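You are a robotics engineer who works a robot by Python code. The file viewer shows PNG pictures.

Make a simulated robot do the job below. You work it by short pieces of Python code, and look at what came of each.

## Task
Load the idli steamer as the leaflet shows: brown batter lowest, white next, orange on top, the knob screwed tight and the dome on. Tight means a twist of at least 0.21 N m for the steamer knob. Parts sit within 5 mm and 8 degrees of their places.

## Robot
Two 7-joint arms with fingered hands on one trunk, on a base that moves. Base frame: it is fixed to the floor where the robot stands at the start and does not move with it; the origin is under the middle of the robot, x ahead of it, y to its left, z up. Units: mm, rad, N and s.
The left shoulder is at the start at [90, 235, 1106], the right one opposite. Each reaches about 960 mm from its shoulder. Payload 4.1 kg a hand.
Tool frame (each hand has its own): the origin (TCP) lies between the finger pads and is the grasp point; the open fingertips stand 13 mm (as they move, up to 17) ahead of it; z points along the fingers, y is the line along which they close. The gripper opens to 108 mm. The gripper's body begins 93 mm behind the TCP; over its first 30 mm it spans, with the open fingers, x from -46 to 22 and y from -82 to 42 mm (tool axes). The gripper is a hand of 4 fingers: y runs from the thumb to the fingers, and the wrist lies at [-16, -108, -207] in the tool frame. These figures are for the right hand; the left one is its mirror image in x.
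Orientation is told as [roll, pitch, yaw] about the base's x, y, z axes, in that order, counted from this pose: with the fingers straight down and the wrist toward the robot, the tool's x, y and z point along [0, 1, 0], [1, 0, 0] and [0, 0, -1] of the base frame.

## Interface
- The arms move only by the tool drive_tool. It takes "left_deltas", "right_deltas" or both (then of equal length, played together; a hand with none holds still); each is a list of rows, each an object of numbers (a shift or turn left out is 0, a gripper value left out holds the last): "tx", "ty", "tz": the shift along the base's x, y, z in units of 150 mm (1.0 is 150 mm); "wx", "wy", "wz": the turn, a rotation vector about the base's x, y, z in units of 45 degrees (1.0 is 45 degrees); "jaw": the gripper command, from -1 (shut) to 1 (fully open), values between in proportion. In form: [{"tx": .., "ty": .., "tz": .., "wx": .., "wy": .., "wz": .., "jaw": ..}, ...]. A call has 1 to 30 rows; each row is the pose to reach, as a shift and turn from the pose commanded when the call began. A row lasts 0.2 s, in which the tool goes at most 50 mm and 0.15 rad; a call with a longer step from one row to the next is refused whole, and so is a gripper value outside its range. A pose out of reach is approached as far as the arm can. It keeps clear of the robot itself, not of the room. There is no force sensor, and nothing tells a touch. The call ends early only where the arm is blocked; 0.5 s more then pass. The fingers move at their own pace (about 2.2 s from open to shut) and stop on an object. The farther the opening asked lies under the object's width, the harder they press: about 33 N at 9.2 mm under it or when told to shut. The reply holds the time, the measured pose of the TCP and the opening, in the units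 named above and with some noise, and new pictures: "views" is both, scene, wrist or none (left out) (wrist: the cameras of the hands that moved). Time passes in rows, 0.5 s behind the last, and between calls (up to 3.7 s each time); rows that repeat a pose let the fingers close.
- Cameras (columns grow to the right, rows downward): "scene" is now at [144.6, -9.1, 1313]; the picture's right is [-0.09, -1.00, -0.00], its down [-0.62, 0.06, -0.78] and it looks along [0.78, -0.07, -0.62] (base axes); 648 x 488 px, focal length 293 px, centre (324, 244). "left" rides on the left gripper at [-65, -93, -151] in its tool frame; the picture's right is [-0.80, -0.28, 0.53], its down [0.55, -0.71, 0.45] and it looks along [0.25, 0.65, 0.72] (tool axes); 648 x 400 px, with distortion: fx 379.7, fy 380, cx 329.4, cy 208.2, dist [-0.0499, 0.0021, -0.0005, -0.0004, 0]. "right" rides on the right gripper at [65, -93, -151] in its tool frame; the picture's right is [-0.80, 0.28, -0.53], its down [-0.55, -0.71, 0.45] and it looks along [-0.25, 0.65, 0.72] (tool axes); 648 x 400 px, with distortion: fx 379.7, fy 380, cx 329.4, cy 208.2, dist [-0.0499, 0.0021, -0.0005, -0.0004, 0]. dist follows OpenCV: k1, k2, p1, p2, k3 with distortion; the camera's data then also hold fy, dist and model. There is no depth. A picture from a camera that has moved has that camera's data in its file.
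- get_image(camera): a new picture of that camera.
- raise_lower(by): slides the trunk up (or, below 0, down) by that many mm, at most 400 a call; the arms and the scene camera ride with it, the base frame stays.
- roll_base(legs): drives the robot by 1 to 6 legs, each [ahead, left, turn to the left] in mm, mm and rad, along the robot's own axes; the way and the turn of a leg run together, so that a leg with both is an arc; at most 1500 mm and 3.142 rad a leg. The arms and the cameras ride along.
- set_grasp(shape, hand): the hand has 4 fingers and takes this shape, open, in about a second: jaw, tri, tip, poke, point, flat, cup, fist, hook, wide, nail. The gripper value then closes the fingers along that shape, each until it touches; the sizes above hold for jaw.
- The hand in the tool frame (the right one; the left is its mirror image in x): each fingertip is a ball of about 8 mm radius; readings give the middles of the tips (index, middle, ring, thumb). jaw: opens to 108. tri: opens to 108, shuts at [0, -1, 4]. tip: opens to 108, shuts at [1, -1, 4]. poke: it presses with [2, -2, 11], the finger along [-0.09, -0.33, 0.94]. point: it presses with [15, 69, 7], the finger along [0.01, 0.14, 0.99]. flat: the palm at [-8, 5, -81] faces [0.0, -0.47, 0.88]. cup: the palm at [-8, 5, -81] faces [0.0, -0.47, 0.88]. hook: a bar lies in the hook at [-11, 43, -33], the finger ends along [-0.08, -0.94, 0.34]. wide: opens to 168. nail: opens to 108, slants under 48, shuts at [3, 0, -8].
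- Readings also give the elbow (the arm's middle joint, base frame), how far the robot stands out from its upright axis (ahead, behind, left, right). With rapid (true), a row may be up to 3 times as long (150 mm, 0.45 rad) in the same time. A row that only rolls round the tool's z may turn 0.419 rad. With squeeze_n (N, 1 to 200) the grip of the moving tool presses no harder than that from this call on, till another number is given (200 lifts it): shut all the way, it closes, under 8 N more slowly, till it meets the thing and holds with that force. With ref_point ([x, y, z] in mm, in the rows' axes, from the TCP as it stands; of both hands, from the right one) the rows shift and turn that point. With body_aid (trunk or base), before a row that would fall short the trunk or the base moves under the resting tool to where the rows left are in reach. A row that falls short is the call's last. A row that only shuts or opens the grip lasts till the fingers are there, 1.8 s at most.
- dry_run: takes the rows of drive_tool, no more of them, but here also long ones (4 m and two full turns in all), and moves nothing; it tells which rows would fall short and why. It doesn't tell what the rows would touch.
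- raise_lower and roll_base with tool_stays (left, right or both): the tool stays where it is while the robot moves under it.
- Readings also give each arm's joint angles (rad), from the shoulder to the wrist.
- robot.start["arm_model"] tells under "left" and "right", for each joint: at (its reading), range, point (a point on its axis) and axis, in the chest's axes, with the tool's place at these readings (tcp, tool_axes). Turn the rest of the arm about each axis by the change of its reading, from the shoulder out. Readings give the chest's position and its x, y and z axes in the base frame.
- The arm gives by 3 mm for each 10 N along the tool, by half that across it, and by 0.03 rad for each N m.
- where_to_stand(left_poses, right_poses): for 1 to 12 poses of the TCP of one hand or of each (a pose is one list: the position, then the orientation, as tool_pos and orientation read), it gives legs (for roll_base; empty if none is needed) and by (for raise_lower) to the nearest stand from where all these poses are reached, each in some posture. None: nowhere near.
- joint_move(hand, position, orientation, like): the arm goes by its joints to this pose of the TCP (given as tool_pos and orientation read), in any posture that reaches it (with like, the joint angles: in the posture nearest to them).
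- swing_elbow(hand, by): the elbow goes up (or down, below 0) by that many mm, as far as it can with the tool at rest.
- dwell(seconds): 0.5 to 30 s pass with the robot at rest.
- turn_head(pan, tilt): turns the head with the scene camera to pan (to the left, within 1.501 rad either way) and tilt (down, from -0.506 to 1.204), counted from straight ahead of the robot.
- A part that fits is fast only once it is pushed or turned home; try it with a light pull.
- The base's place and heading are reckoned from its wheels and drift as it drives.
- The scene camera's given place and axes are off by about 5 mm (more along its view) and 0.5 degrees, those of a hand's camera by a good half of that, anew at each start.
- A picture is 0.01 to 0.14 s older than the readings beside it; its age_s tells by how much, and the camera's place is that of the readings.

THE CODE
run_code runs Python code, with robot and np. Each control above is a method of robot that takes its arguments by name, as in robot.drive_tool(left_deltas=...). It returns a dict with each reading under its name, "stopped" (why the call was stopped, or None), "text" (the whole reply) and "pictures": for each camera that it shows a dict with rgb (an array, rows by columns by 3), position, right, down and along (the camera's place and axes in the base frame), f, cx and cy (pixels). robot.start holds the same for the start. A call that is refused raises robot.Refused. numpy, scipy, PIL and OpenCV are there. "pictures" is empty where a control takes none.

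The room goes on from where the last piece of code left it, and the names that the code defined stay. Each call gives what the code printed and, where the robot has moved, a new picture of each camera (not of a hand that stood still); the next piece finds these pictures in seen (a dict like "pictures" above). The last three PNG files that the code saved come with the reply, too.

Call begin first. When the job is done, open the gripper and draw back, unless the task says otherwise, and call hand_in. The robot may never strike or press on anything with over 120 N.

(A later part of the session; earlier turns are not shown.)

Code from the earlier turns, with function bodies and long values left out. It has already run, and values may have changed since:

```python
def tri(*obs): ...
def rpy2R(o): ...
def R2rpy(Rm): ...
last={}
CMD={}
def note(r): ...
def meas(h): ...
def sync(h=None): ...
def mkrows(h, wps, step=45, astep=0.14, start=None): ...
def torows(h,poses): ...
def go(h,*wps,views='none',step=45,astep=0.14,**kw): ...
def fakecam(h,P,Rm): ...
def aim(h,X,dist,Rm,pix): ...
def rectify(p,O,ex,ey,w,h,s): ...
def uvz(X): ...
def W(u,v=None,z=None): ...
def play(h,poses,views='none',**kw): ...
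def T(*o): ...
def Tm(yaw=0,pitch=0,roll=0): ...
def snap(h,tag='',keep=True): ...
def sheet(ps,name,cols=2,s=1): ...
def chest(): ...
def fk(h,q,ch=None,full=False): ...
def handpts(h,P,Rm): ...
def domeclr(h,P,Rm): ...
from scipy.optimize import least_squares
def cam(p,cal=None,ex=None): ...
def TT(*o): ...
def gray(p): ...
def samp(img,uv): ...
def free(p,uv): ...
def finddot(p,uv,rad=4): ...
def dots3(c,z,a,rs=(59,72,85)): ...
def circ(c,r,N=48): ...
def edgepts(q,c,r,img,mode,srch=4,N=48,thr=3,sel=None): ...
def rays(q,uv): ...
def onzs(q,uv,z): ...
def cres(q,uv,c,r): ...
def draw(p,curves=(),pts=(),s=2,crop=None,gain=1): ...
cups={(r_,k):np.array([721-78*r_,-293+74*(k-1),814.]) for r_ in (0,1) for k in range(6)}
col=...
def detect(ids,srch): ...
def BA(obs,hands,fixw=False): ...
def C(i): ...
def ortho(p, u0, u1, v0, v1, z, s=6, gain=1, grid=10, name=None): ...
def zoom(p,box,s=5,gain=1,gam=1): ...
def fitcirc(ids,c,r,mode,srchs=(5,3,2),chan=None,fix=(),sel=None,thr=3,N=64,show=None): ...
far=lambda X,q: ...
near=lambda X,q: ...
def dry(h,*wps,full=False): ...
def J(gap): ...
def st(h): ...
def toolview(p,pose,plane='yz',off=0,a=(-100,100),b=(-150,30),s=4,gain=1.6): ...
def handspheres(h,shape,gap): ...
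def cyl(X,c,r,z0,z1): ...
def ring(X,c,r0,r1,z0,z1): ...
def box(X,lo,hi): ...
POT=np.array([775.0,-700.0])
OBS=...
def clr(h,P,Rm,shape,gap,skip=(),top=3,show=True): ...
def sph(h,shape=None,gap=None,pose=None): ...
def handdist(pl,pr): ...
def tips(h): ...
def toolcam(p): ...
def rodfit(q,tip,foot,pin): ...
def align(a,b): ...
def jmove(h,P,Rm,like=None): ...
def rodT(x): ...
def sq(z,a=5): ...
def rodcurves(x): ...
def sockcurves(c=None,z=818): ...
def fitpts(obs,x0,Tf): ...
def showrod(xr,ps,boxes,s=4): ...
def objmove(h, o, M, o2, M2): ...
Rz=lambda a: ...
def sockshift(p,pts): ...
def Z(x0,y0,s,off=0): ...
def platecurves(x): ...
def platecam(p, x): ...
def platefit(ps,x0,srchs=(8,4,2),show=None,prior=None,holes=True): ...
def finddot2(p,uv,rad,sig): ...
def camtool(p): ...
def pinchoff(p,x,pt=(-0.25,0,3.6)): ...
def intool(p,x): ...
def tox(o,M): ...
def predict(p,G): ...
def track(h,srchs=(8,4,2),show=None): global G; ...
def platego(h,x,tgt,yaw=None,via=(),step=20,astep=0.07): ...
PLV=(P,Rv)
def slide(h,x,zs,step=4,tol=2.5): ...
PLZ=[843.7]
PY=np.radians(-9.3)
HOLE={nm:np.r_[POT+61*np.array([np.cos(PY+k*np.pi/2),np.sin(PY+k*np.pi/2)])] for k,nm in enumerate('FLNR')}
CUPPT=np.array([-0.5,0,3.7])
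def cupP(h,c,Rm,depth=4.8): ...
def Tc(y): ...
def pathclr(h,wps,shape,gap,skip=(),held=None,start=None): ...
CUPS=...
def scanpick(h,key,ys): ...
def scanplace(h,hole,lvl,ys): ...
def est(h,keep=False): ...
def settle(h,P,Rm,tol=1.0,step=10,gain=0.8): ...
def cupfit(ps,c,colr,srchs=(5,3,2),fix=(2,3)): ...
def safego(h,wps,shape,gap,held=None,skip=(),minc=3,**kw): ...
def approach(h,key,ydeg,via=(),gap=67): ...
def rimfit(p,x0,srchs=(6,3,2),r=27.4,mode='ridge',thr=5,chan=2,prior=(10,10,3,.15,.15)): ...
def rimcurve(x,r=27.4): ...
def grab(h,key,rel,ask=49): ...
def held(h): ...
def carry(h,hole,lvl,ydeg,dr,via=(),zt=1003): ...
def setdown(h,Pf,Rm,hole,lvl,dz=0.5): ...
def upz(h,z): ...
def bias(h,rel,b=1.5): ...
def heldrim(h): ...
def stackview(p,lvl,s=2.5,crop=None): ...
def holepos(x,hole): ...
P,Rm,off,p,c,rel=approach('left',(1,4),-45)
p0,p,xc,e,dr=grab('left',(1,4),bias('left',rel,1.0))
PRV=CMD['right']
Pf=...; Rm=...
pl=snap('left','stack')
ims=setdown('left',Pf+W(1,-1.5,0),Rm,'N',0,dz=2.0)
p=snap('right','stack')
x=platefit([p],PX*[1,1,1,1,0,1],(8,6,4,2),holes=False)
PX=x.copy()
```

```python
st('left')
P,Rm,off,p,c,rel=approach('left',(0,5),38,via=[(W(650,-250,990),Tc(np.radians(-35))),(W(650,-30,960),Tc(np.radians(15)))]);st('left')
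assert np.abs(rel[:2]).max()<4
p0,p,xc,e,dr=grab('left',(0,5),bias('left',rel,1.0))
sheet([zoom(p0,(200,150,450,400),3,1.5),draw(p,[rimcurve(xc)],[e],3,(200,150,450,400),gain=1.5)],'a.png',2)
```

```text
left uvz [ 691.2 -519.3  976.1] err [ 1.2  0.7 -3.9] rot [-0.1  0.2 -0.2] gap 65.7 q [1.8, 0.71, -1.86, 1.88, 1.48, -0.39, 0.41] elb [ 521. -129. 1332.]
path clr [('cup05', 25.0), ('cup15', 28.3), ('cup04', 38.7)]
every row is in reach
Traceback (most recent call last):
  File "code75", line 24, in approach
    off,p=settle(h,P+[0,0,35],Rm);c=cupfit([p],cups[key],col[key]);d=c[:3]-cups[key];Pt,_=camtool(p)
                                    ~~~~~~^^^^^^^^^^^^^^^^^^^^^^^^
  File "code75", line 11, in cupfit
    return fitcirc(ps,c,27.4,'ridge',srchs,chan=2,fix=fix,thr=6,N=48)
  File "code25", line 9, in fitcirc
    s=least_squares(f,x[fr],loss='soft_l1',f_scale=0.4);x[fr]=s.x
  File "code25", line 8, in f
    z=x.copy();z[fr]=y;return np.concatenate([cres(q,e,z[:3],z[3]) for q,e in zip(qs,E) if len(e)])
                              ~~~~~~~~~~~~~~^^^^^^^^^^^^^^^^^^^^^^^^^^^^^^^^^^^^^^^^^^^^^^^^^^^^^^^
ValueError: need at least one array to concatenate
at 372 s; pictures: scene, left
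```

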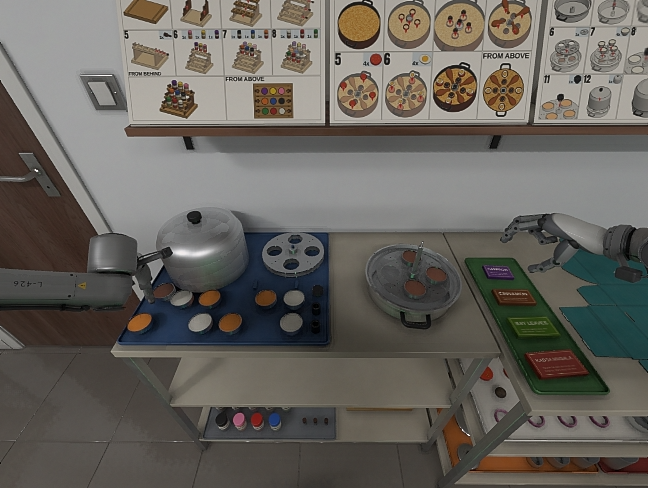

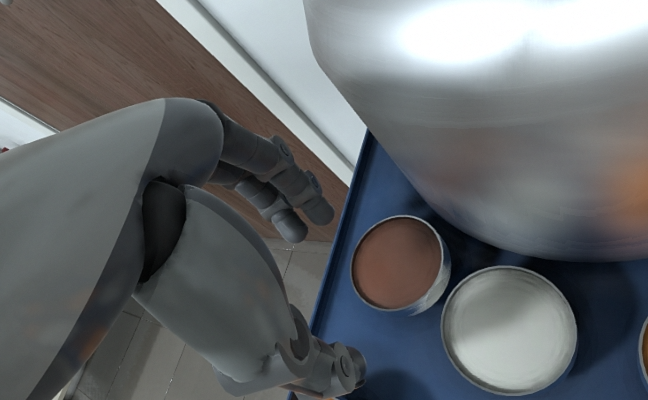

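```python
print(last['text']);st('left')
p=snap('left','cup')
print(onzs(cam(p),[(397,262),(508,328)],814.7),cups[(0,5)],cups[(0,4)])
c=onzs(cam(p),[(397,262)],814.7)[0];c=fitcirc([p],c,27.4,'ridge',(6,3,2),chan=2,fix=(3,),thr=6)
xw=fitcirc([p],cups[(0,4)],27.4,'ridge',(6,3,2),chan=2,fix=(2,3),thr=4)
sheet([draw(p,[circ(c[:3],27.4),circ(cups[(0,5)],27.4),circ(cups[(0,4)],27.4),circ([888,-97.5,786],119,96)],[],2,gain=1.2)],'a.png',1)
```

```text
clock: 372.4
left_tool_pos: [694.4, 207.1, 848.2]
left_orientation: [0.004, -0.02, 0.946]
left_finger_gap: 66.3
left_shape: tri
left_fingertips: [[-9.9, 40.2, 4.3], [9.2, 41.7, 4.5], [26.6, -8.1, -59.3], [3.6, -41.3, 3.5]]
left_joint angles: [1.255, 1.333, -1.854, 1.857, 0.628, -0.984, 1.988]
left_elbow: [332.6, 199.8, 1234.9]
right_tool_pos: [920.2, -661.9, 991.8]
right_orientation: [0.092, -0.451, 0.793]
right_finger_gap: 65.6
right_shape: tri
right_fingertips: [[8.6, 39.4, 3.9], [-9.7, 41.9, 5.3], [-27.1, -6.5, -59.6], [-3.8, -41.7, 3.0]]
right_joint angles: [0.162, 1.312, -0.101, 1.927, 1.618, -0.632, -0.202]
right_elbow: [496.7, -963.9, 1107.8]
left joints allow a turn about the tool's z of: [2.793, -1.745]
trunk travel left (down, up): [-705.0, 235.0]
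robot x, y, heading: [199.1, -417.0, 0.278]
stands out: [711.0, 289.0, 640.0, 683.0]
chest position: [201.3, -417.2, 1200.7]
chest axes: [[0.9614, 0.275, -0.0033], [-0.275, 0.9614, 0.0003], [0.0033, 0.0006, 1.0]]
head pan, tilt: [0.0, 0.698]
left uvz [724.6   2.8 848.2] err [ 1.4 -0.7 -1.1] rot [ 0.2  0.1 -0.2] gap 66.3 q [1.25, 1.33, -1.85, 1.86, 0.63, -0.98, 1.99] elb [ 375.   98. 1235.]
[[747.6 -15.7 814.7]
 [722.  -74.6 814.7]] [724.8   4.5 814.7] [724.  -71.3 814.7]
[748.5 -12.9 814.3  27.4] n [55] med res 0.02
[722.5 -72.3 814.7  27.4] n [64] med res 0.10
at 372 s; pictures: a.png
```

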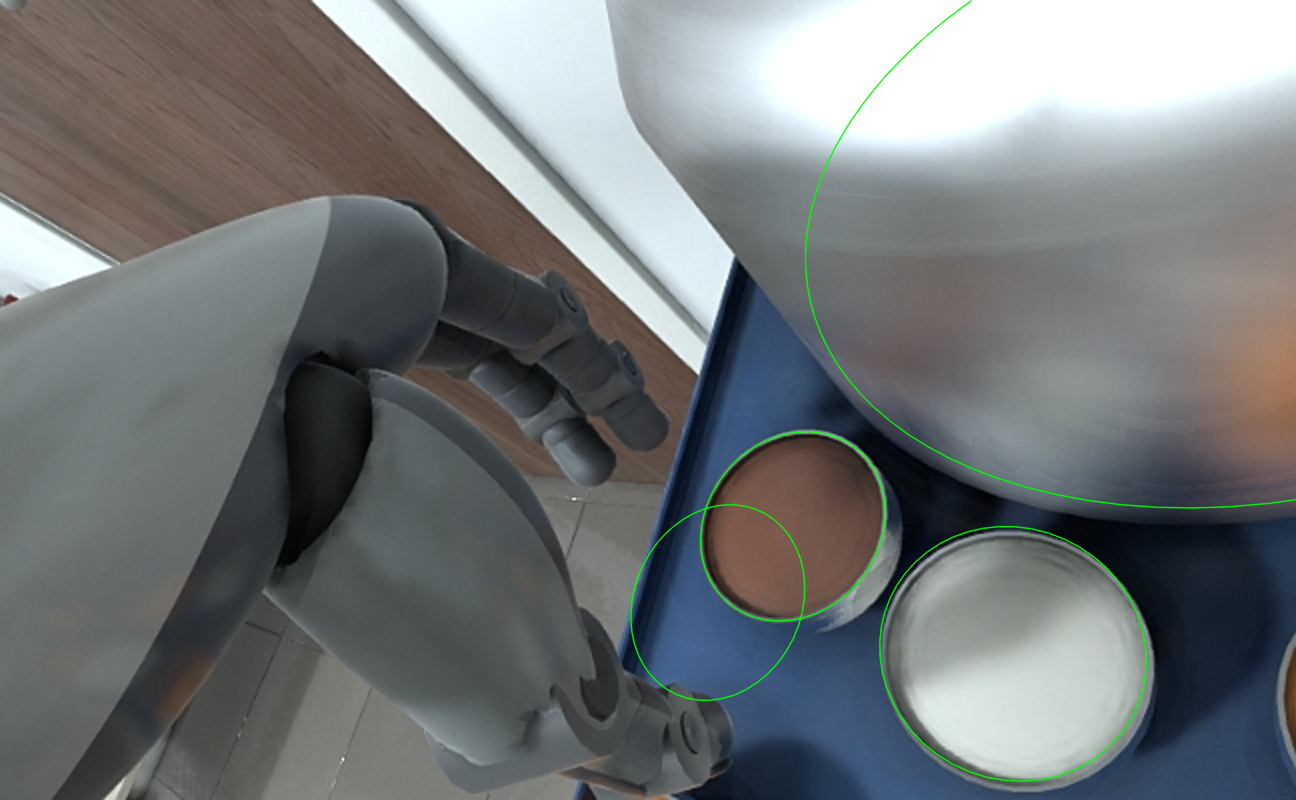

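```python
cups[(0,5)]=np.array([749,-12.4,814.7]);c5=cups[(0,5)].copy();OBS['cup05']=lambda X:np.minimum(cyl(X,c5,28,802.5,814.7),cyl(X,c5,24,785,803))
xd=fitcirc([p,15,16,2,8],[888,-97.5,786],120,'down',(8,4,2),fix=(2,),sel=near,N=96)
OBS['dome']=lambda X:np.minimum(cyl(X,xd[:2],xd[3]+0.5,785,935),cyl(X,xd[:2],20,785,970))
scanpick('left',(0,5),range(-90,95,10))
```

```text
[886.2 -94.5 786.  120. ] n [14, 46, 34, 34, 37] med res 0.44
-90 [('dome', -14.296040319769261)] -80 [('dome', -14.214501475402713)] -70 [('dome', -18.86678022745265)] -60 [('dome', -25.820177515850418)] -50 [('dome', -30.364016845607054)] -40 [('dome', -32.01662811719726)] -30 [('dome', -30.58303482369854)] -20 [('dome', -26.233023485635627)] -10 [('dome', -20.385067857261447)] 0 [('dome', -17.27401695157397)] 10 [('dome', -12.20274027270176)] 20 [('dome', -5.553884826496557)] 30 [('dome', 2.249465590430802)] 40 [('cup04', 0.029665727763564576)] 50 [('cup04', -6.232074421986955)] 60 [('cup04', -10.522253333814973)] 70 [('cup04', -12.920085329760013)] 80 [('cup04', -12.332848011053017)] 90 [('cup04', -9.245171671327835)]
at 372 s; pictures: none, as the robot has not moved
```

```python
a1=fitcirc([15,16,2,8,1,9,17],[888,-97.5,786],120,'down',(8,4,2),fix=(2,),sel=near,N=96)
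a2=fitcirc([p],a1[:3],a1[3],'down',(10,4,2),fix=(2,3),sel=near,N=192)
for y in range(24,44,3):
    Rm=Tc(np.radians(y));P=cupP('left',cups[(0,5)],Rm);print(y,pathclr('left',[(P,Rm)],'tri',63,skip=('cup05','floor'),start=(P+[0,0,60],Rm)))
```

```text
[886.4 -94.7 786.  120.1] n [46, 35, 35, 36, 22, 33, 18] med res 0.50
[884.7 -96.2 786.  120.1] n [39] med res 0.09
24 [('dome', -2.2), ('cup04', 11.6), ('cup15', 33.0)]
27 [('dome', 0.1), ('cup04', 9.5), ('cup15', 34.7)]
30 [('dome', 2.5), ('cup04', 7.3), ('cup15', 36.5)]
33 [('dome', 4.9), ('cup04', 5.2), ('cup15', 38.3)]
36 [('cup04', 3.1), ('dome', 7.3), ('cup15', 40.3)]
39 [('cup04', 1.0), ('dome', 9.3), ('cup15', 42.3)]
42 [('cup04', -1.0), ('dome', 10.8), ('cup15', 44.4)]
at 372 s; pictures: none, as the robot has not moved
```

```python
def safego(h,wps,shape,gap,held=None,skip=(),minc=3,step=25,astep=0.08,**kw):
    o=pathclr(h,wps,shape,gap,skip,held);print('path clr',o)
    assert o[0][1]>=minc,'path too close'
    assert dry(h,*wps),'out of reach'
    return go(h,*wps,step=step,astep=astep,**kw)
def hover(h,key,P,Rm,gap):
    safego(h,[(P+[0,0,35],Rm)],'tri',gap,step=12,astep=0.04)
    off,p=settle(h,P+[0,0,35],Rm);c=cupfit([p],cups[key],col[key]);Pt,_=camtool(p)
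    rel=W(c[:3]-[0,0,4.8])-(W(Pt)+Rm@(CUPPT*([1,1,1] if h=='right' else [-1,1,1])));print('cup from pinch',uvz(rel),'cmd offset',uvz(off))
    return P,Rm,off,p,c,uvz(rel)
def approach(h,key,ydeg,via=(),gap=67):
    Rm=Tc(np.radians(ydeg));P=cupP(h,cups[key],Rm)
    go(h,(None,None,J(gap)))
    safego(h,list(via)+[(P+[0,0,150],Rm)],'tri',gap);st(h)
    return hover(h,key,P,Rm,gap)
go('left',(None,None,J(63)));print(last['left_finger_gap'])
Rm=Tc(np.radians(33));P,Rm,off,p,c,rel=hover('left',(0,5),cupP('left',cups[(0,5)],Rm),Rm,64)
assert np.abs(rel[:2]).max()<4
p0,p,xc,e,dr=grab('left',(0,5),bias('left',rel,0.5))
sheet([zoom(p0,(200,150,450,400),3,1.5),draw(p,[rimcurve(xc)],[e],3,(200,150,450,400),gain=1.5)],'a.png',2)
```

```text
61.4
path clr [('dome', 4.9), ('cup05', 23.1), ('cup04', 25.1)]
every row is in reach
[748.5 -11.5 814.7  27.4] n [22] med res 0.23
cup from pinch [  1.6   0.4 -34.6] cmd offset [-2.2 -0.4  1.1]
gap 49.5 [[-10.4, 33.0, 3.8], [9.9, 33.1, 3.5], [27.2, -7.2, -64.1], [3.0, -32.7, 3.9]]
rim [749.7 -14.4 868.6] tilt [-1.9 -2. ] n 15 res 0.04
   rim from pinch [-0.9 -1.4  4.9] gap 50.5
at 380 s; pictures: scene, left, a.png
```

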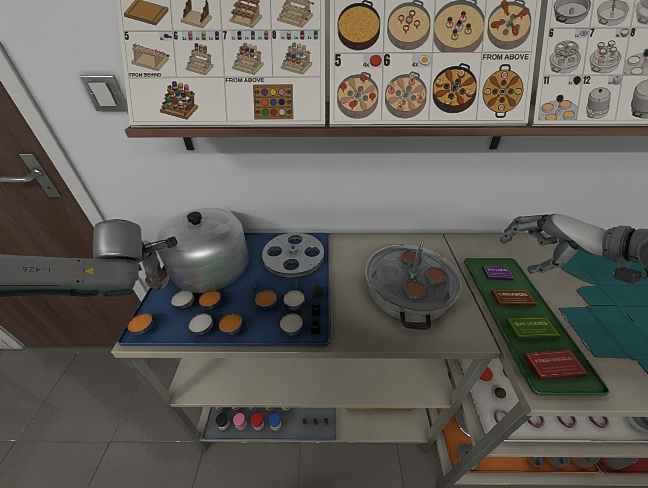

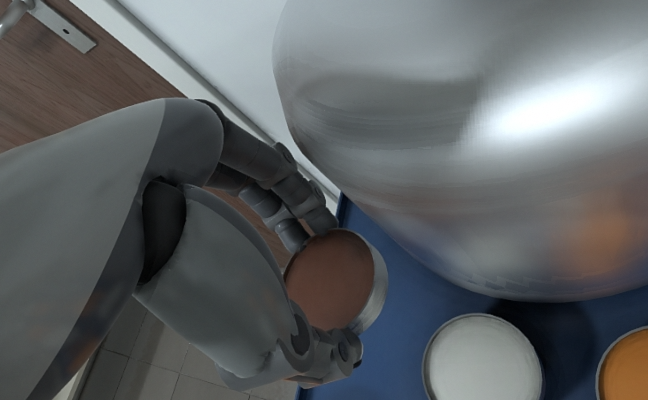

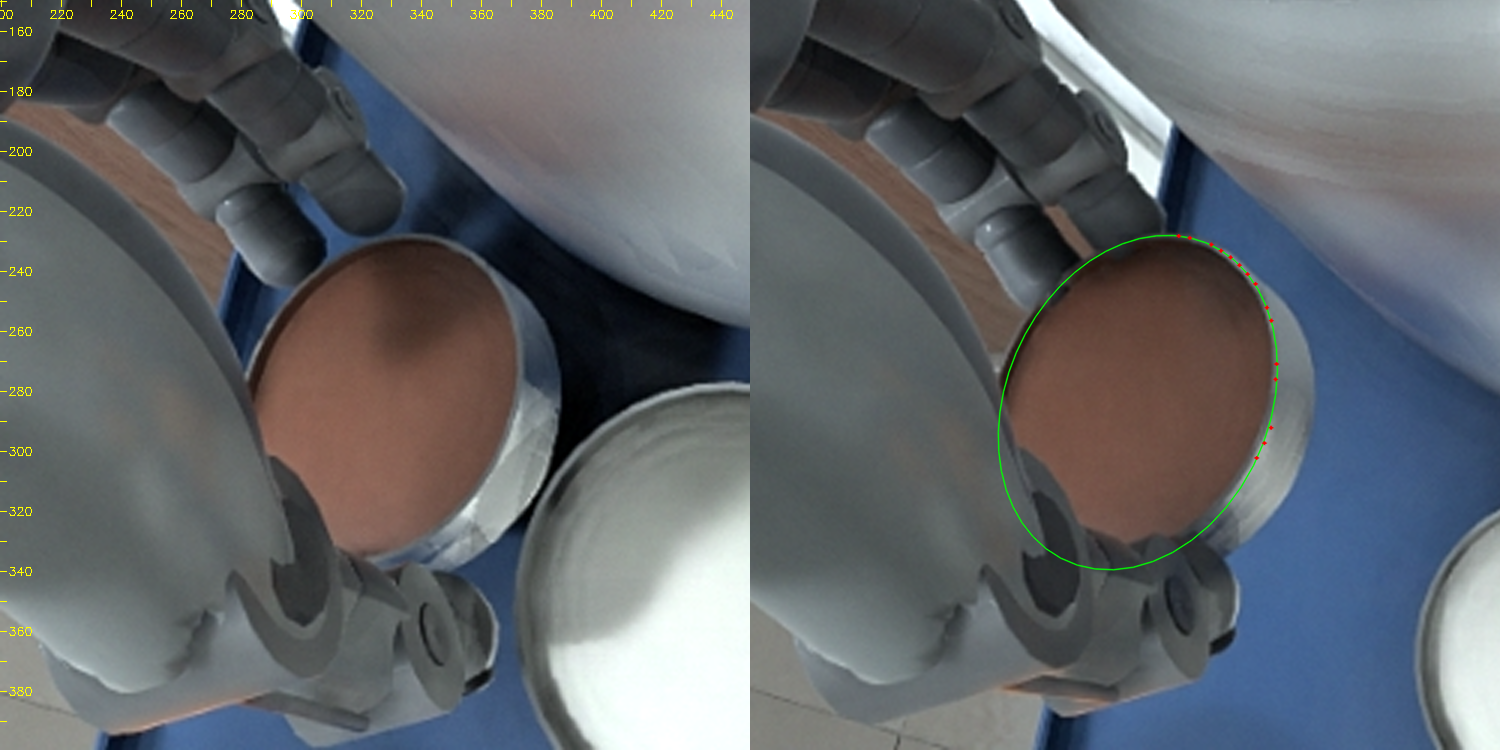

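```python
def carry(h,hole,lvl,ydeg,dr,via=(),zt=1003,dxy=(0,0)):
    Rc=CMD[h][1];drt=Rc.T@W(dr)
    Rm=Tc(np.radians(ydeg));tgt=np.array([*(HOLE[hole]+dxy),PLZ[lvl]+12]);P=cupP(h,tgt,Rm,0)-Rm@drt
    up=lambda Q,z:np.array([Q[0],Q[1],z])
    safego(h,list(via)+[(up(P,zt),Rm)],'tri',52,held=CUPS,skip=('p%d'%(lvl+1),),step=22,astep=0.07);st(h)
    safego(h,[(P+[0,0,28],Rm)],'tri',52,held=CUPS,skip=('p%d'%(lvl+1),),step=12)
    off,p=settle(h,P+[0,0,28],Rm);assert 47<last[h+'_finger_gap']<54
    return P+off,Rm
Rc=CMD['left'][1]
go('left',(W(700,-10,900),Rc),step=12)
Pf,Rm=carry('left','L',0,-12,dr,via=[(W(670,-60,960),Tc(np.radians(10))),(W(670,-300,980),Tc(np.radians(-12))),(W(740,-520,980),Tc(np.radians(-12)))],zt=970);st('left')
p=snap('right','stack');pl=snap('left','stack')
sheet([stackview(p,0,2.5,(0,60,330,400)),stackview(pl,0,2.1,(200,0,648,400))],'b.png')
```

```text
path clr [('rod', 29.6), ('dome', 43.4), ('cup15', 63.9)]
every row is in reach
left uvz [ 789.1 -638.2  968. ] err [ 2.8  1.7 -2. ] rot [ 0.1 -0.1  0. ] gap 50.7 q [1.7, 0.25, -1.67, 1.36, 1.03, -1.05, 1.52] elb [ 544. -287. 1248.]
path clr [('rod', 25.6), ('c0F', 28.8), ('pot', 29.9)]
every row is in reach
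left uvz [ 786.1 -638.5  882.7] err [ 1.1  2.  -1.6] rot [ 0.1 -0.1  0. ] gap 51.4 q [1.56, 0.17, -1.75, 1.28, 0.9, -0.97, 1.59] elb [ 541. -301. 1194.]
at 394 s; pictures: scene, left, b.png
```

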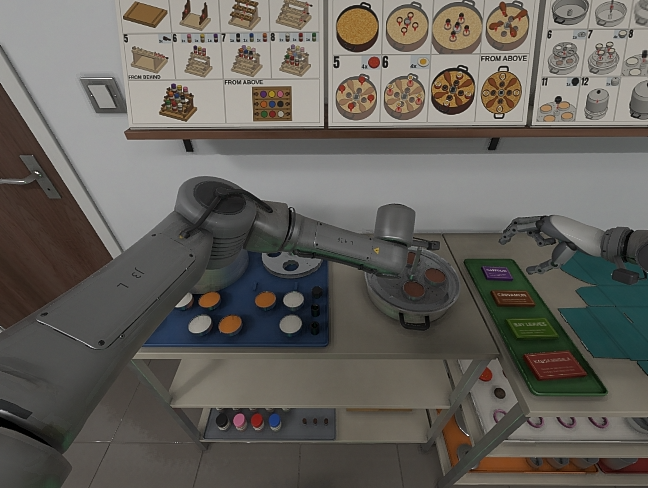

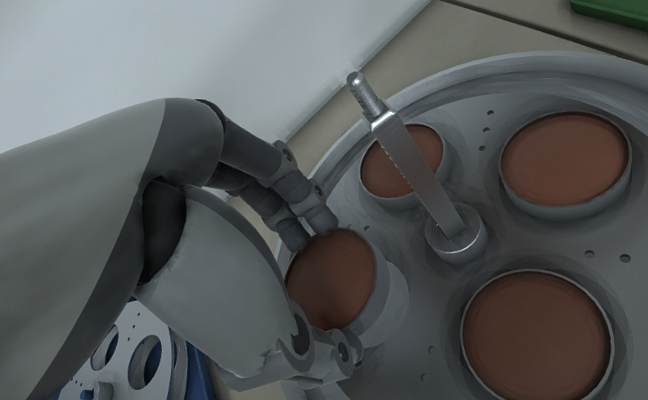

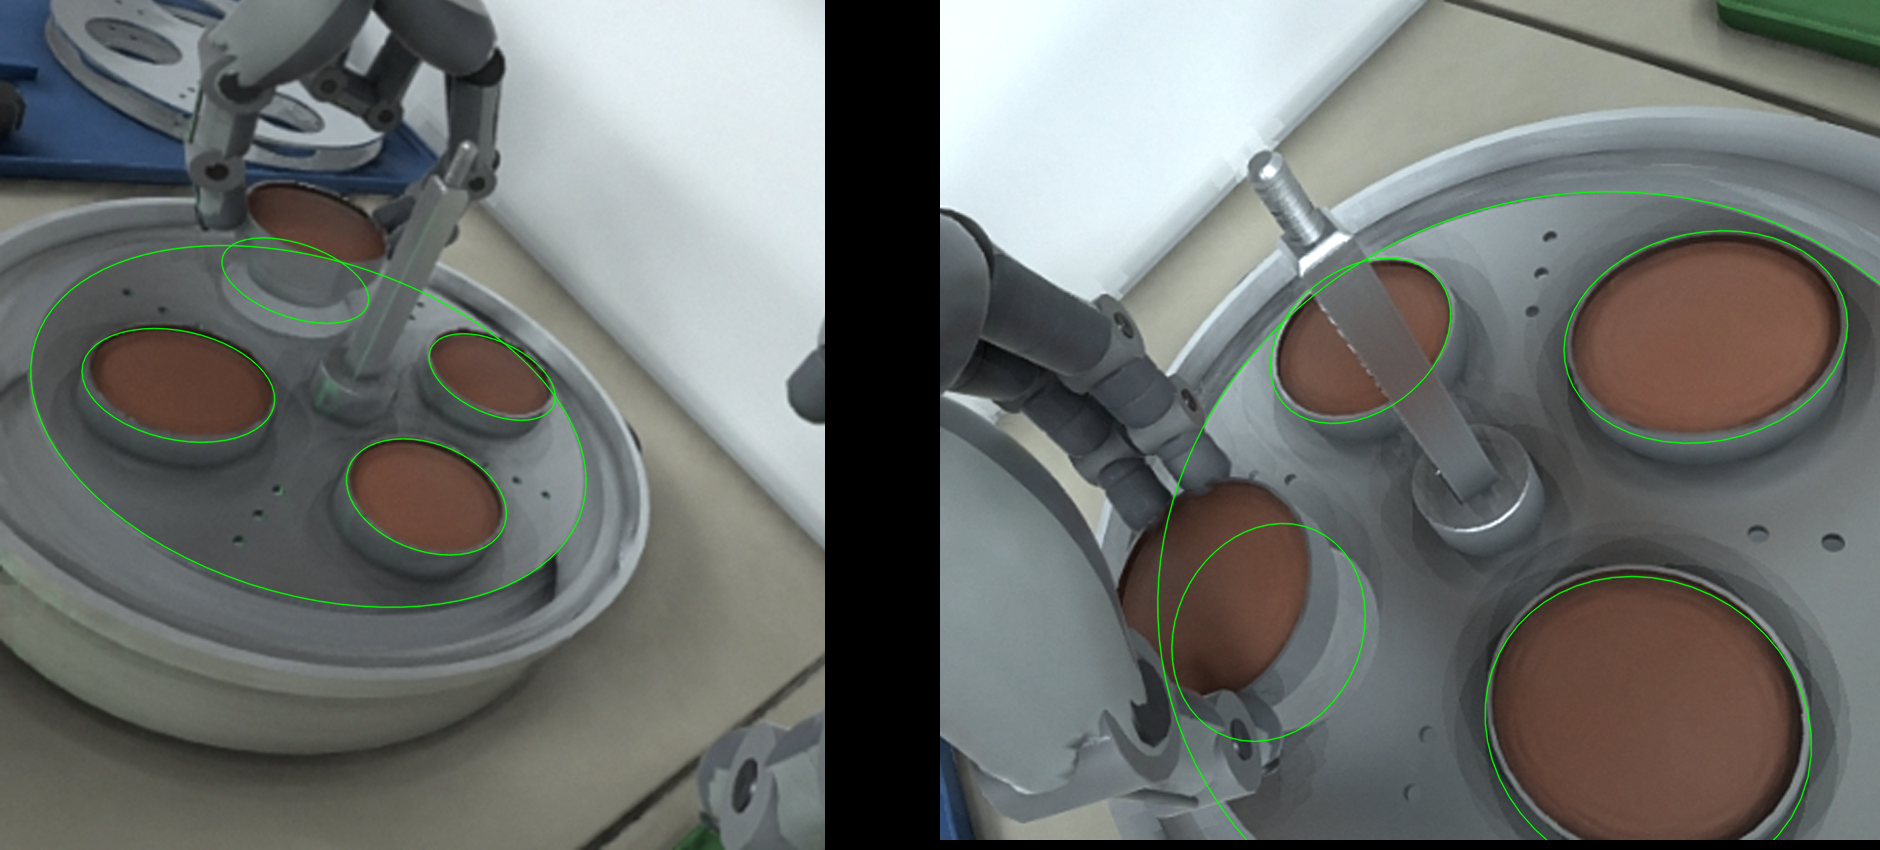

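```python
ims=setdown('left',Pf,Rm,'L',0,dz=1.0)
safego('left',[upz('left',960),(W(770,-560,1000),Tm(-0.5,-0.2)),PLV],'tri',66);note(robot.dwell(seconds=0.5));st('left')
p=snap('right','stack');pl=snap('left','stack');x=platefit([p,pl],[*POT,PLZ[0],0,0,PY],(6,4,2),holes=False);PX=x.copy()
sheet(ims,'a.png',3);sheet([zoom(p,(0,100,280,380),3.2,1.4),zoom(pl,(368,120,648,400),3.2,1.4)],'b.png')
```

```text
err [ 2.4  1.5 -0.8]
path clr [('rod', 48.6), ('c0L', 49.2), ('c0F', 53.4)]
every row is in reach
left uvz [ 790.1 -524.1 1005.3] err [ 1.   0.7 -1.4] rot [ 0.2 -0.1  0.1] gap 68.0 q [1.47, 0.76, -1.7, 1.61, 0.56, -0.05, 1.17] elb [ 525.  -81. 1234.]
plate [ 773.6 -697.2  847.2] [ 1.  -1.4 -8.6] dots [10, 11] edges [30, 37] res 0.52
at 404 s; pictures: scene, left, a.png, b.png
```

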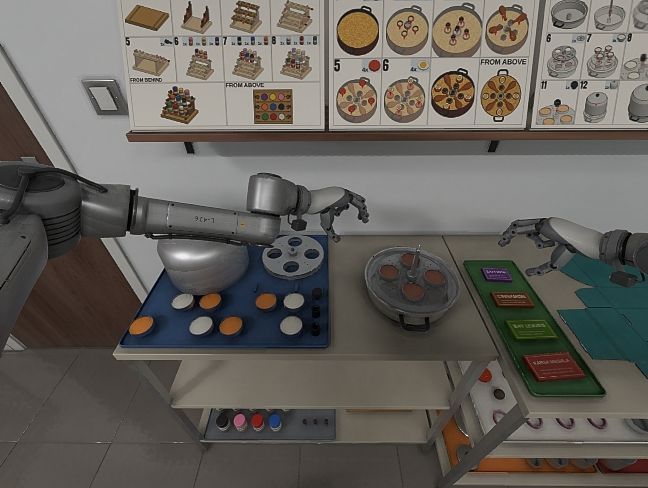

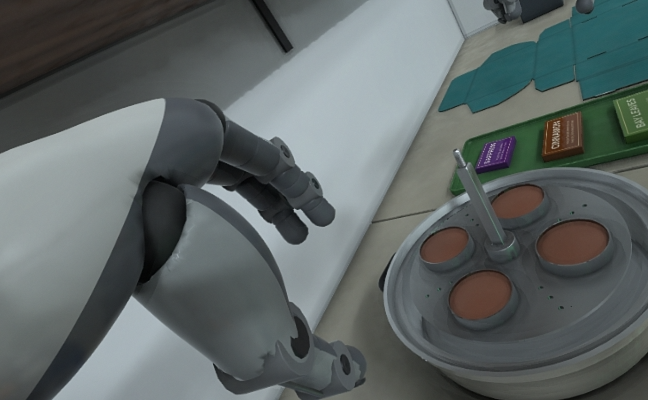

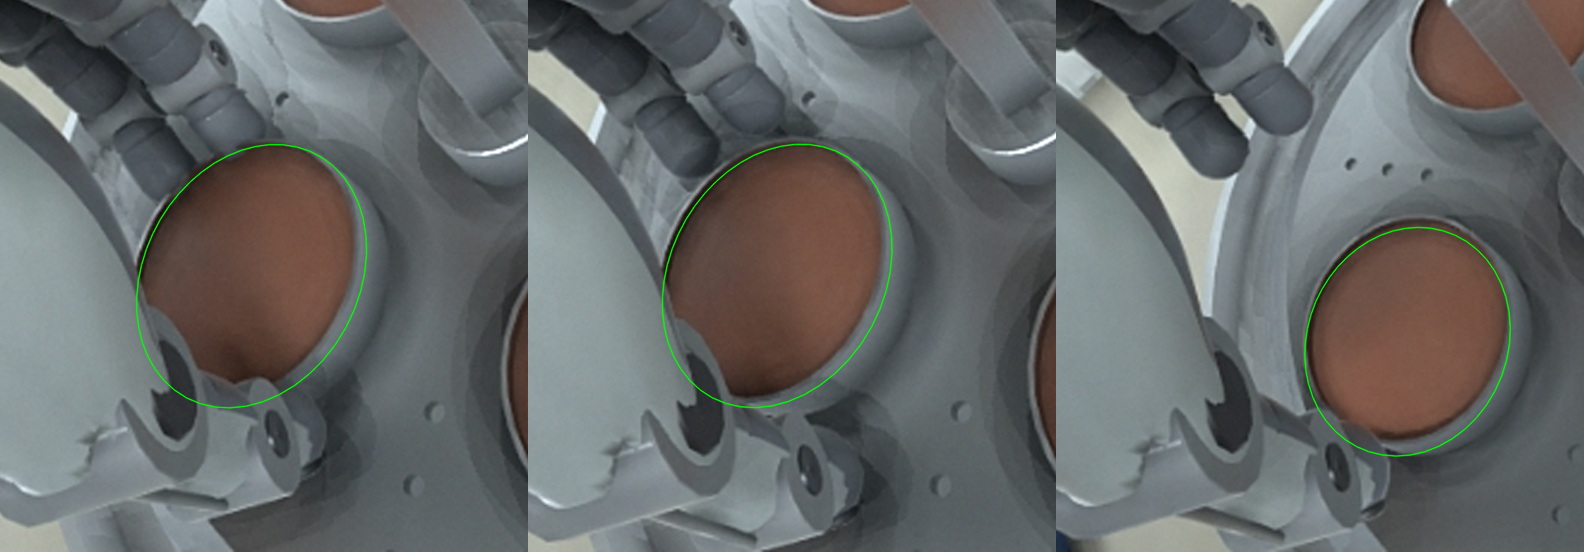

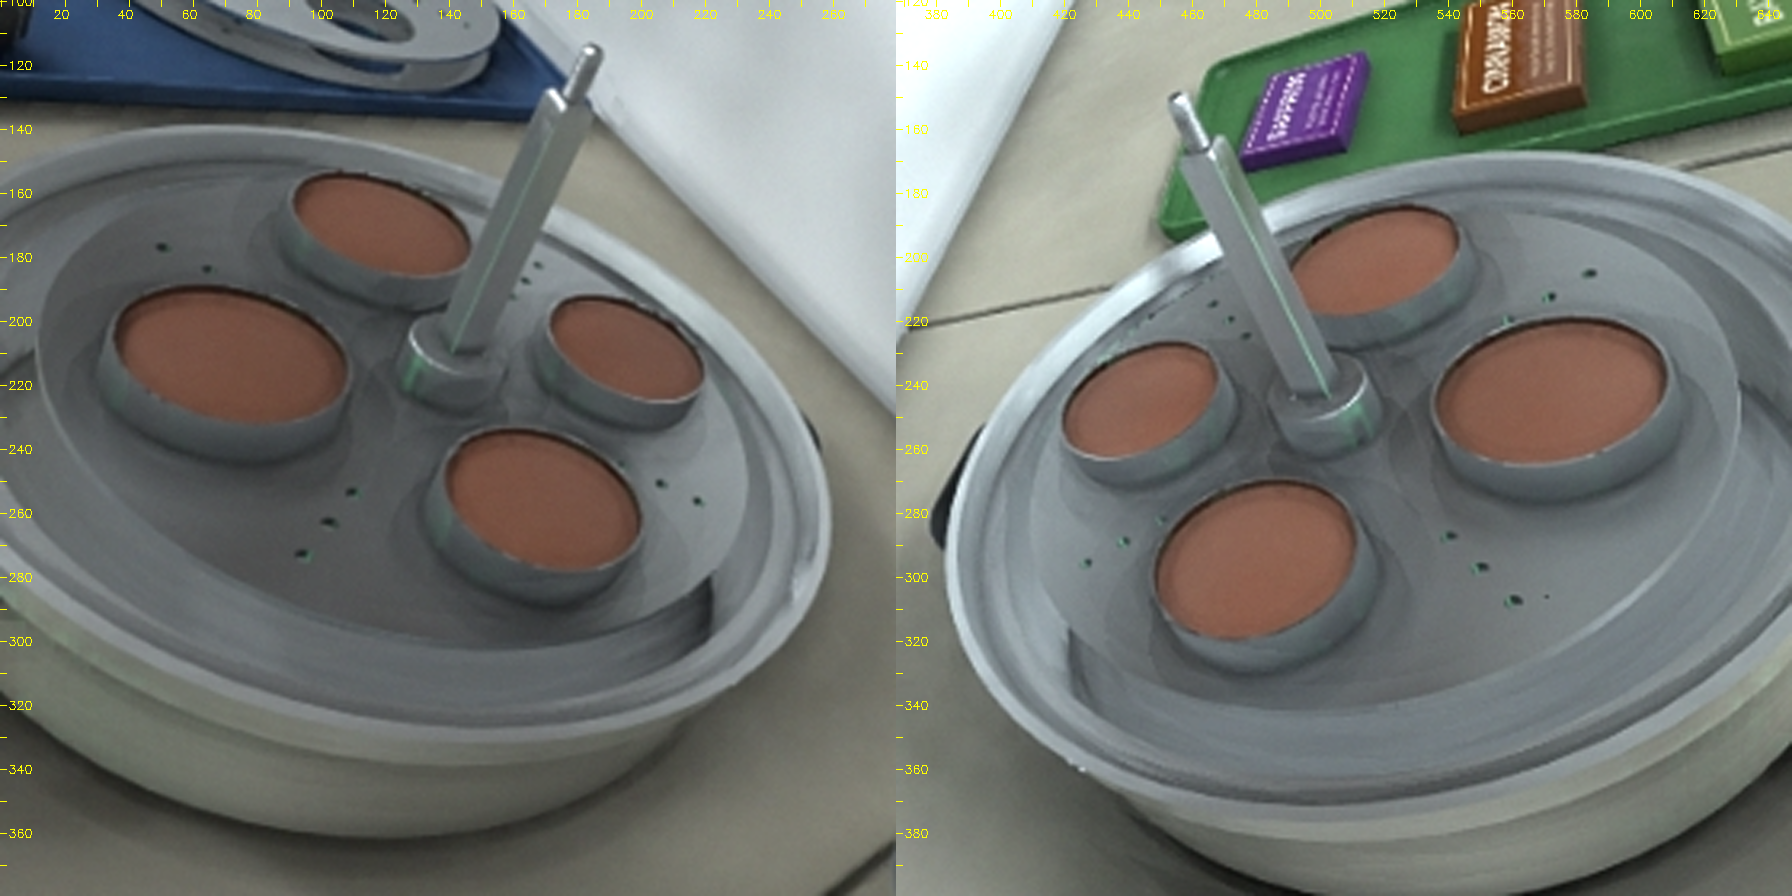

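```python
for q_ in (p,pl): platefit([q_],[*POT,PLZ[0],0,0,PY],(6,4,2),holes=False);fitcirc([q_],[*POT,844.8],128.7,'abs',(4,2),fix=(2,3),N=96,sel=far)
def otherhand(h):
    A,ra=sph('left' if h=='right' else 'right')
    o='left' if h=='right' else 'right';P,Rm=meas(o);wr=uvz(P+Rm@np.array([16 if o=='left' else -16,-108,-207]));el=uvz(last[o+'_elbow'])
    A=np.vstack([A[::3],A[-5:]]+[wr+(el-wr)*t for t in np.linspace(0,1,8)]);ra=np.r_[ra[::3],ra[-5:],[65]*8]
    return lambda X:(np.linalg.norm(X[:,None]-A[None],axis=2)-ra).min(1)
def safego(h,wps,shape,gap,held=None,skip=(),minc=3,step=25,astep=0.08,**kw):
    OBS['hand']=otherhand(h)
    try: o=pathclr(h,wps,shape,gap,skip,held)
    finally: del OBS['hand']
    print('path clr',o)
    assert o[0][1]>=minc,'path too close'
    assert dry(h,*wps),'out of reach'
    return go(h,*wps,step=step,astep=astep,**kw)
note(robot.set_grasp(shape='tip',hand='right'));go('right',(None,None,J(38)))
TIP=np.array([-0.25,0,3.6]);Rs=Tm(-0.05,0,0.5)
SP=np.array([639.3,-433.8,812]);Ps=W(SP-[0,0,7])-Rs@TIP;clr('right',Ps,Rs,'tip',38,top=4)
safego('right',[(W(620,-760,1000),Tm(0.1,-0.1,0.4)),(W(615,-560,930),Rs),(Ps+[0,0,80],Rs)],'tip',38);st('right')
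safego('right',[(Ps+[0,0,28],Rs)],'tip',38,step=12);off,p=settle('right',Ps+[0,0,28],Rs)
def spfit(p,c,show=True):
    q=cam(p);g=gray(p);x=np.array(c,float)
    for s_ in (5,3,2):
        e1=edgepts(q,x,7.8,g,'up',s_,36,2);e2=edgepts(q,x,12,g,'abs',s_,36,2,lambda X:far(X,q))
        f=lambda y:np.r_[cres(q,e1,[*y,x[2]],7.8) if len(e1) else [],cres(q,e2,[*y,x[2]],12) if len(e2) else []]
        s=least_squares(f,x[:2],loss='cauchy',f_scale=0.3);x[:2]=s.x
    print('spacer',x,len(e1),len(e2),'res %.2f'%np.median(abs(s.fun)));return x,np.vstack([e1,e2])
pm=dict(p,nomask=True);c,e=spfit(pm,SP)
sheet([draw(p,[circ(c,12),circ(c,7.8)],[e],5,(240,220,400,400),gain=3)],'a.png',1)
```

```text
plate [ 775.  -698.   844.5] [ -0.   -0.1 -10. ] dots [12] edges [35] res 0.17
[ 776.2 -697.4  844.8  128.7] n [41] med res 0.57
plate [ 777.5 -701.8  843.3] [ 0.  -0.3 -9.6] dots [11] edges [41] res 0.19
[ 777.6 -701.6  844.8  128.7] n [44] med res 0.39
[('sp0', 2.9), ('sp1', 6.5), ('floor', 11.1), ('cup10', 28.5)]
path clr [('sp1', 66.0), ('sp0', 66.4), ('cup10', 70.8)]
every row is in reach
right uvz [ 639.3 -432.7  887.6] err [ 0.1  2.6 -0.7] rot [-0.3 -0.1  0.4] gap 36.1 q [0.56, 0.42, -0.9, 2.11, 0.23, -1.4, 1.46] elb [ 374. -813.  920.]
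path clr [('sp1', 17.2), ('sp0', 18.2), ('cup10', 32.6)]
every row is in reach
spacer [ 640.1 -434.8  812. ] 31 15 res 0.26
at 415 s; pictures: scene, right, a.png
```

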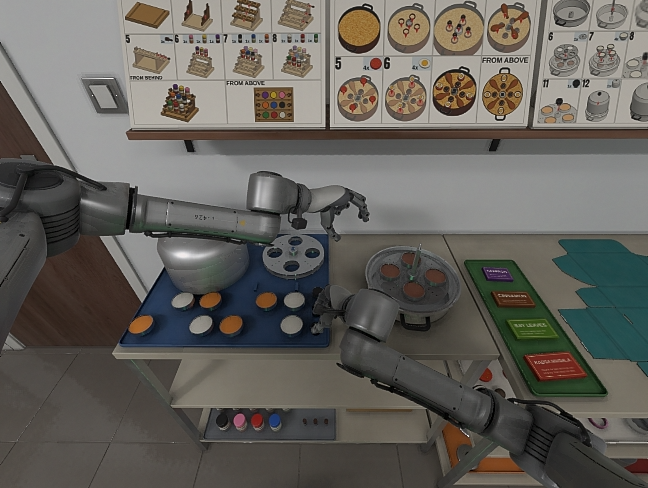

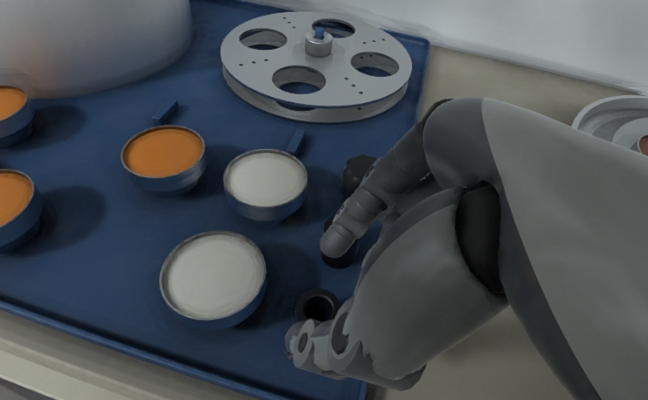

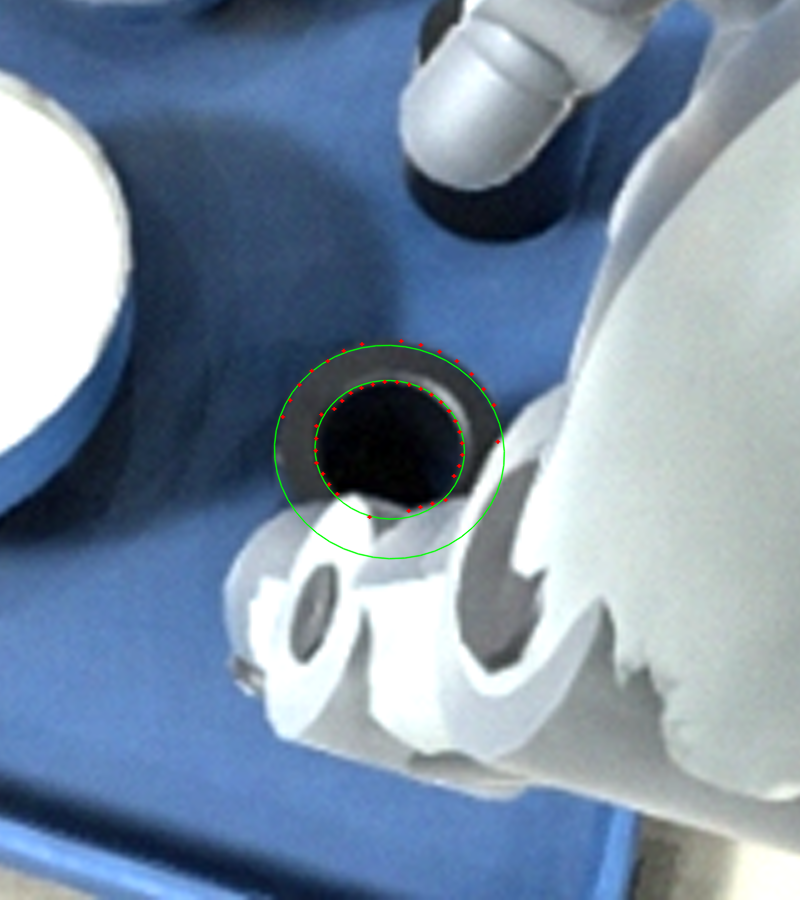

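```python
def relpin(p,c,depth,pt=TIP):
    Pt,Rt=camtool(p);return c-[0,0,depth]-(Pt+Rt@pt)
rel=relpin(p,c,7);print(rel)
Pc,Rc=CMD['right'];Pg=Pc+W(rel)
go('right',(Pg+[0,0,12],Rc),(Pg,Rc),step=6);p=snap('right','sp');c,e=spfit(dict(p,nomask=True),c);rel=relpin(p,c,7);print(rel)
if np.abs(rel[:2]).max()>0.7: go('right',(Pg+W(rel*[1,1,0]),Rc));p=snap('right','sp');c,e=spfit(dict(p,nomask=True),c);rel=relpin(p,c,7);print(rel)
im0=draw(p,[circ(c,12),circ(c,7.8)],[e],5,(250,210,400,380),gain=3)
go('right',(None,None,J(18)));print(last['right_finger_gap'],last['right_fingertips']);p1=snap('right','sp')
Pg=CMD['right'][0];go('right',(Pg+[0,0,10],Rc),step=3);go('right',(Pg+[0,0,45],Rc),step=8);p2=snap('right','sp');print(last['right_finger_gap'],last['right_fingertips'])
sheet([im0,zoom(p1,(250,210,400,380),4,3),zoom(p2,(250,210,400,380),4,3)],'a.png',3,0.85)
```

```text
[ -0.9  -0.6 -27.1]
spacer [ 638.3 -434.3  812. ] 36 14 res 0.25
[ 0.1  1.6 -0.2]
spacer [ 638.8 -434.   812. ] 36 14 res 0.26
[ 0.3 -0.6 -0. ]
19.3 [[0.4, 16.5, 3.8], [-9.1, -4.2, -56.1], [-26.7, -7.9, -65.2], [-0.4, -15.6, 2.8]]
19.6 [[0.4, 16.5, 3.8], [-9.3, -3.3, -63.1], [-26.7, -3.9, -70.8], [0.3, -17.0, 3.6]]
at 422 s; pictures: scene, right, a.png
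```

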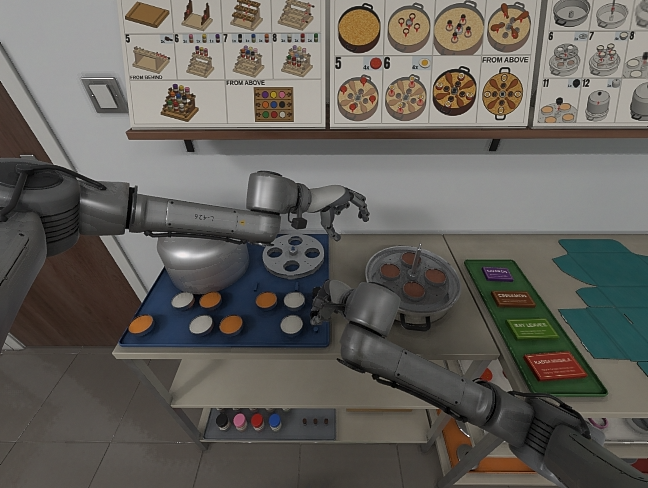

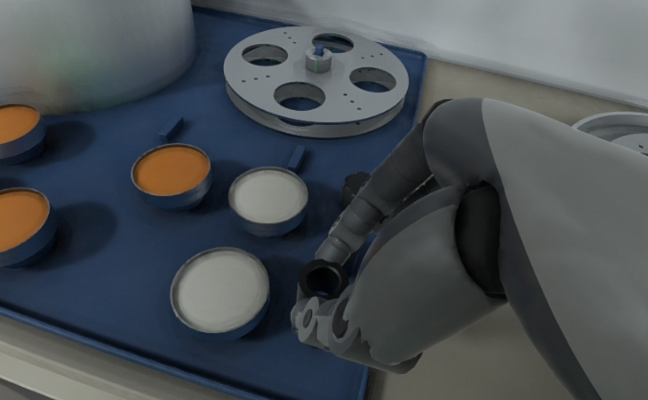

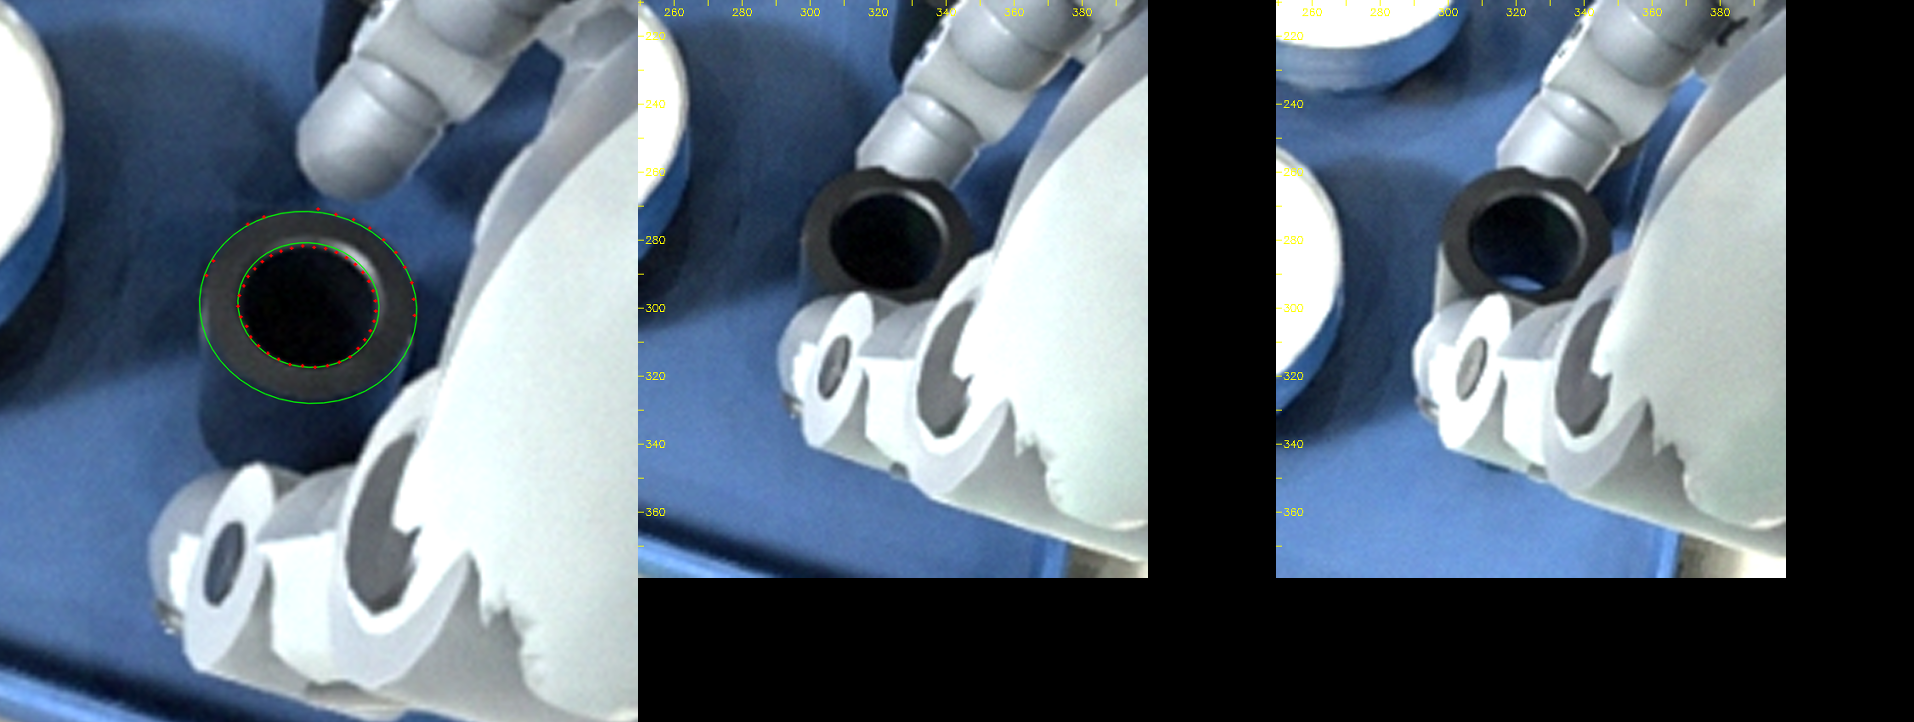

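```python
del OBS['sp1']
def spheld(h):
    p=snap(h,'sp');Pt,Rt=camtool(p);c,e=spfit(dict(p,nomask=True),Pt+Rt@TIP+[0,0,7]);return p,c,e,Rt.T@(c-Pt)
p,c,e,ct=spheld('right');print(ct)
ROD=np.array([775.5,-700.0])
SPS=np.array([[0,0,4,12],[5,0,14,12]],float)
Pq=W(*ROD,998)-Rs@ct
safego('right',[(W(620,-560,930),Rs),(W(650,-740,1010),Rs),(Pq+[0,0,12],Rs)],'tip',24,held=SPS,minc=2)
off,p=settle('right',Pq,Rs);p,c,e,ct=spheld('right');pl=snap('left','sp')
def spcurves(c): return [circ(c,12),circ(c,7.8),circ(c-[0,0,26],12)]
sheet([draw(p,spcurves(c)+rodcurves([*ROD,789,0,0,PY]),[e],4,(250,230,400,400),gain=2),draw(pl,spcurves(c)+rodcurves([*ROD,789,0,0,PY]),[],5,(400,70,520,210),gain=1.5)],'a.png',2)
```

```text
spacer [ 640.2 -432.9  857.9] 33 18 res 0.24
[ 2.4  0.3 -2.9]
path clr [('rod', 21.2), ('cup10', 35.0), ('sp0', 42.6)]
every row is in reach
spacer [ 773.5 -699.9  997.7] 27 18 res 0.14
at 429 s; pictures: scene, right, a.png
```

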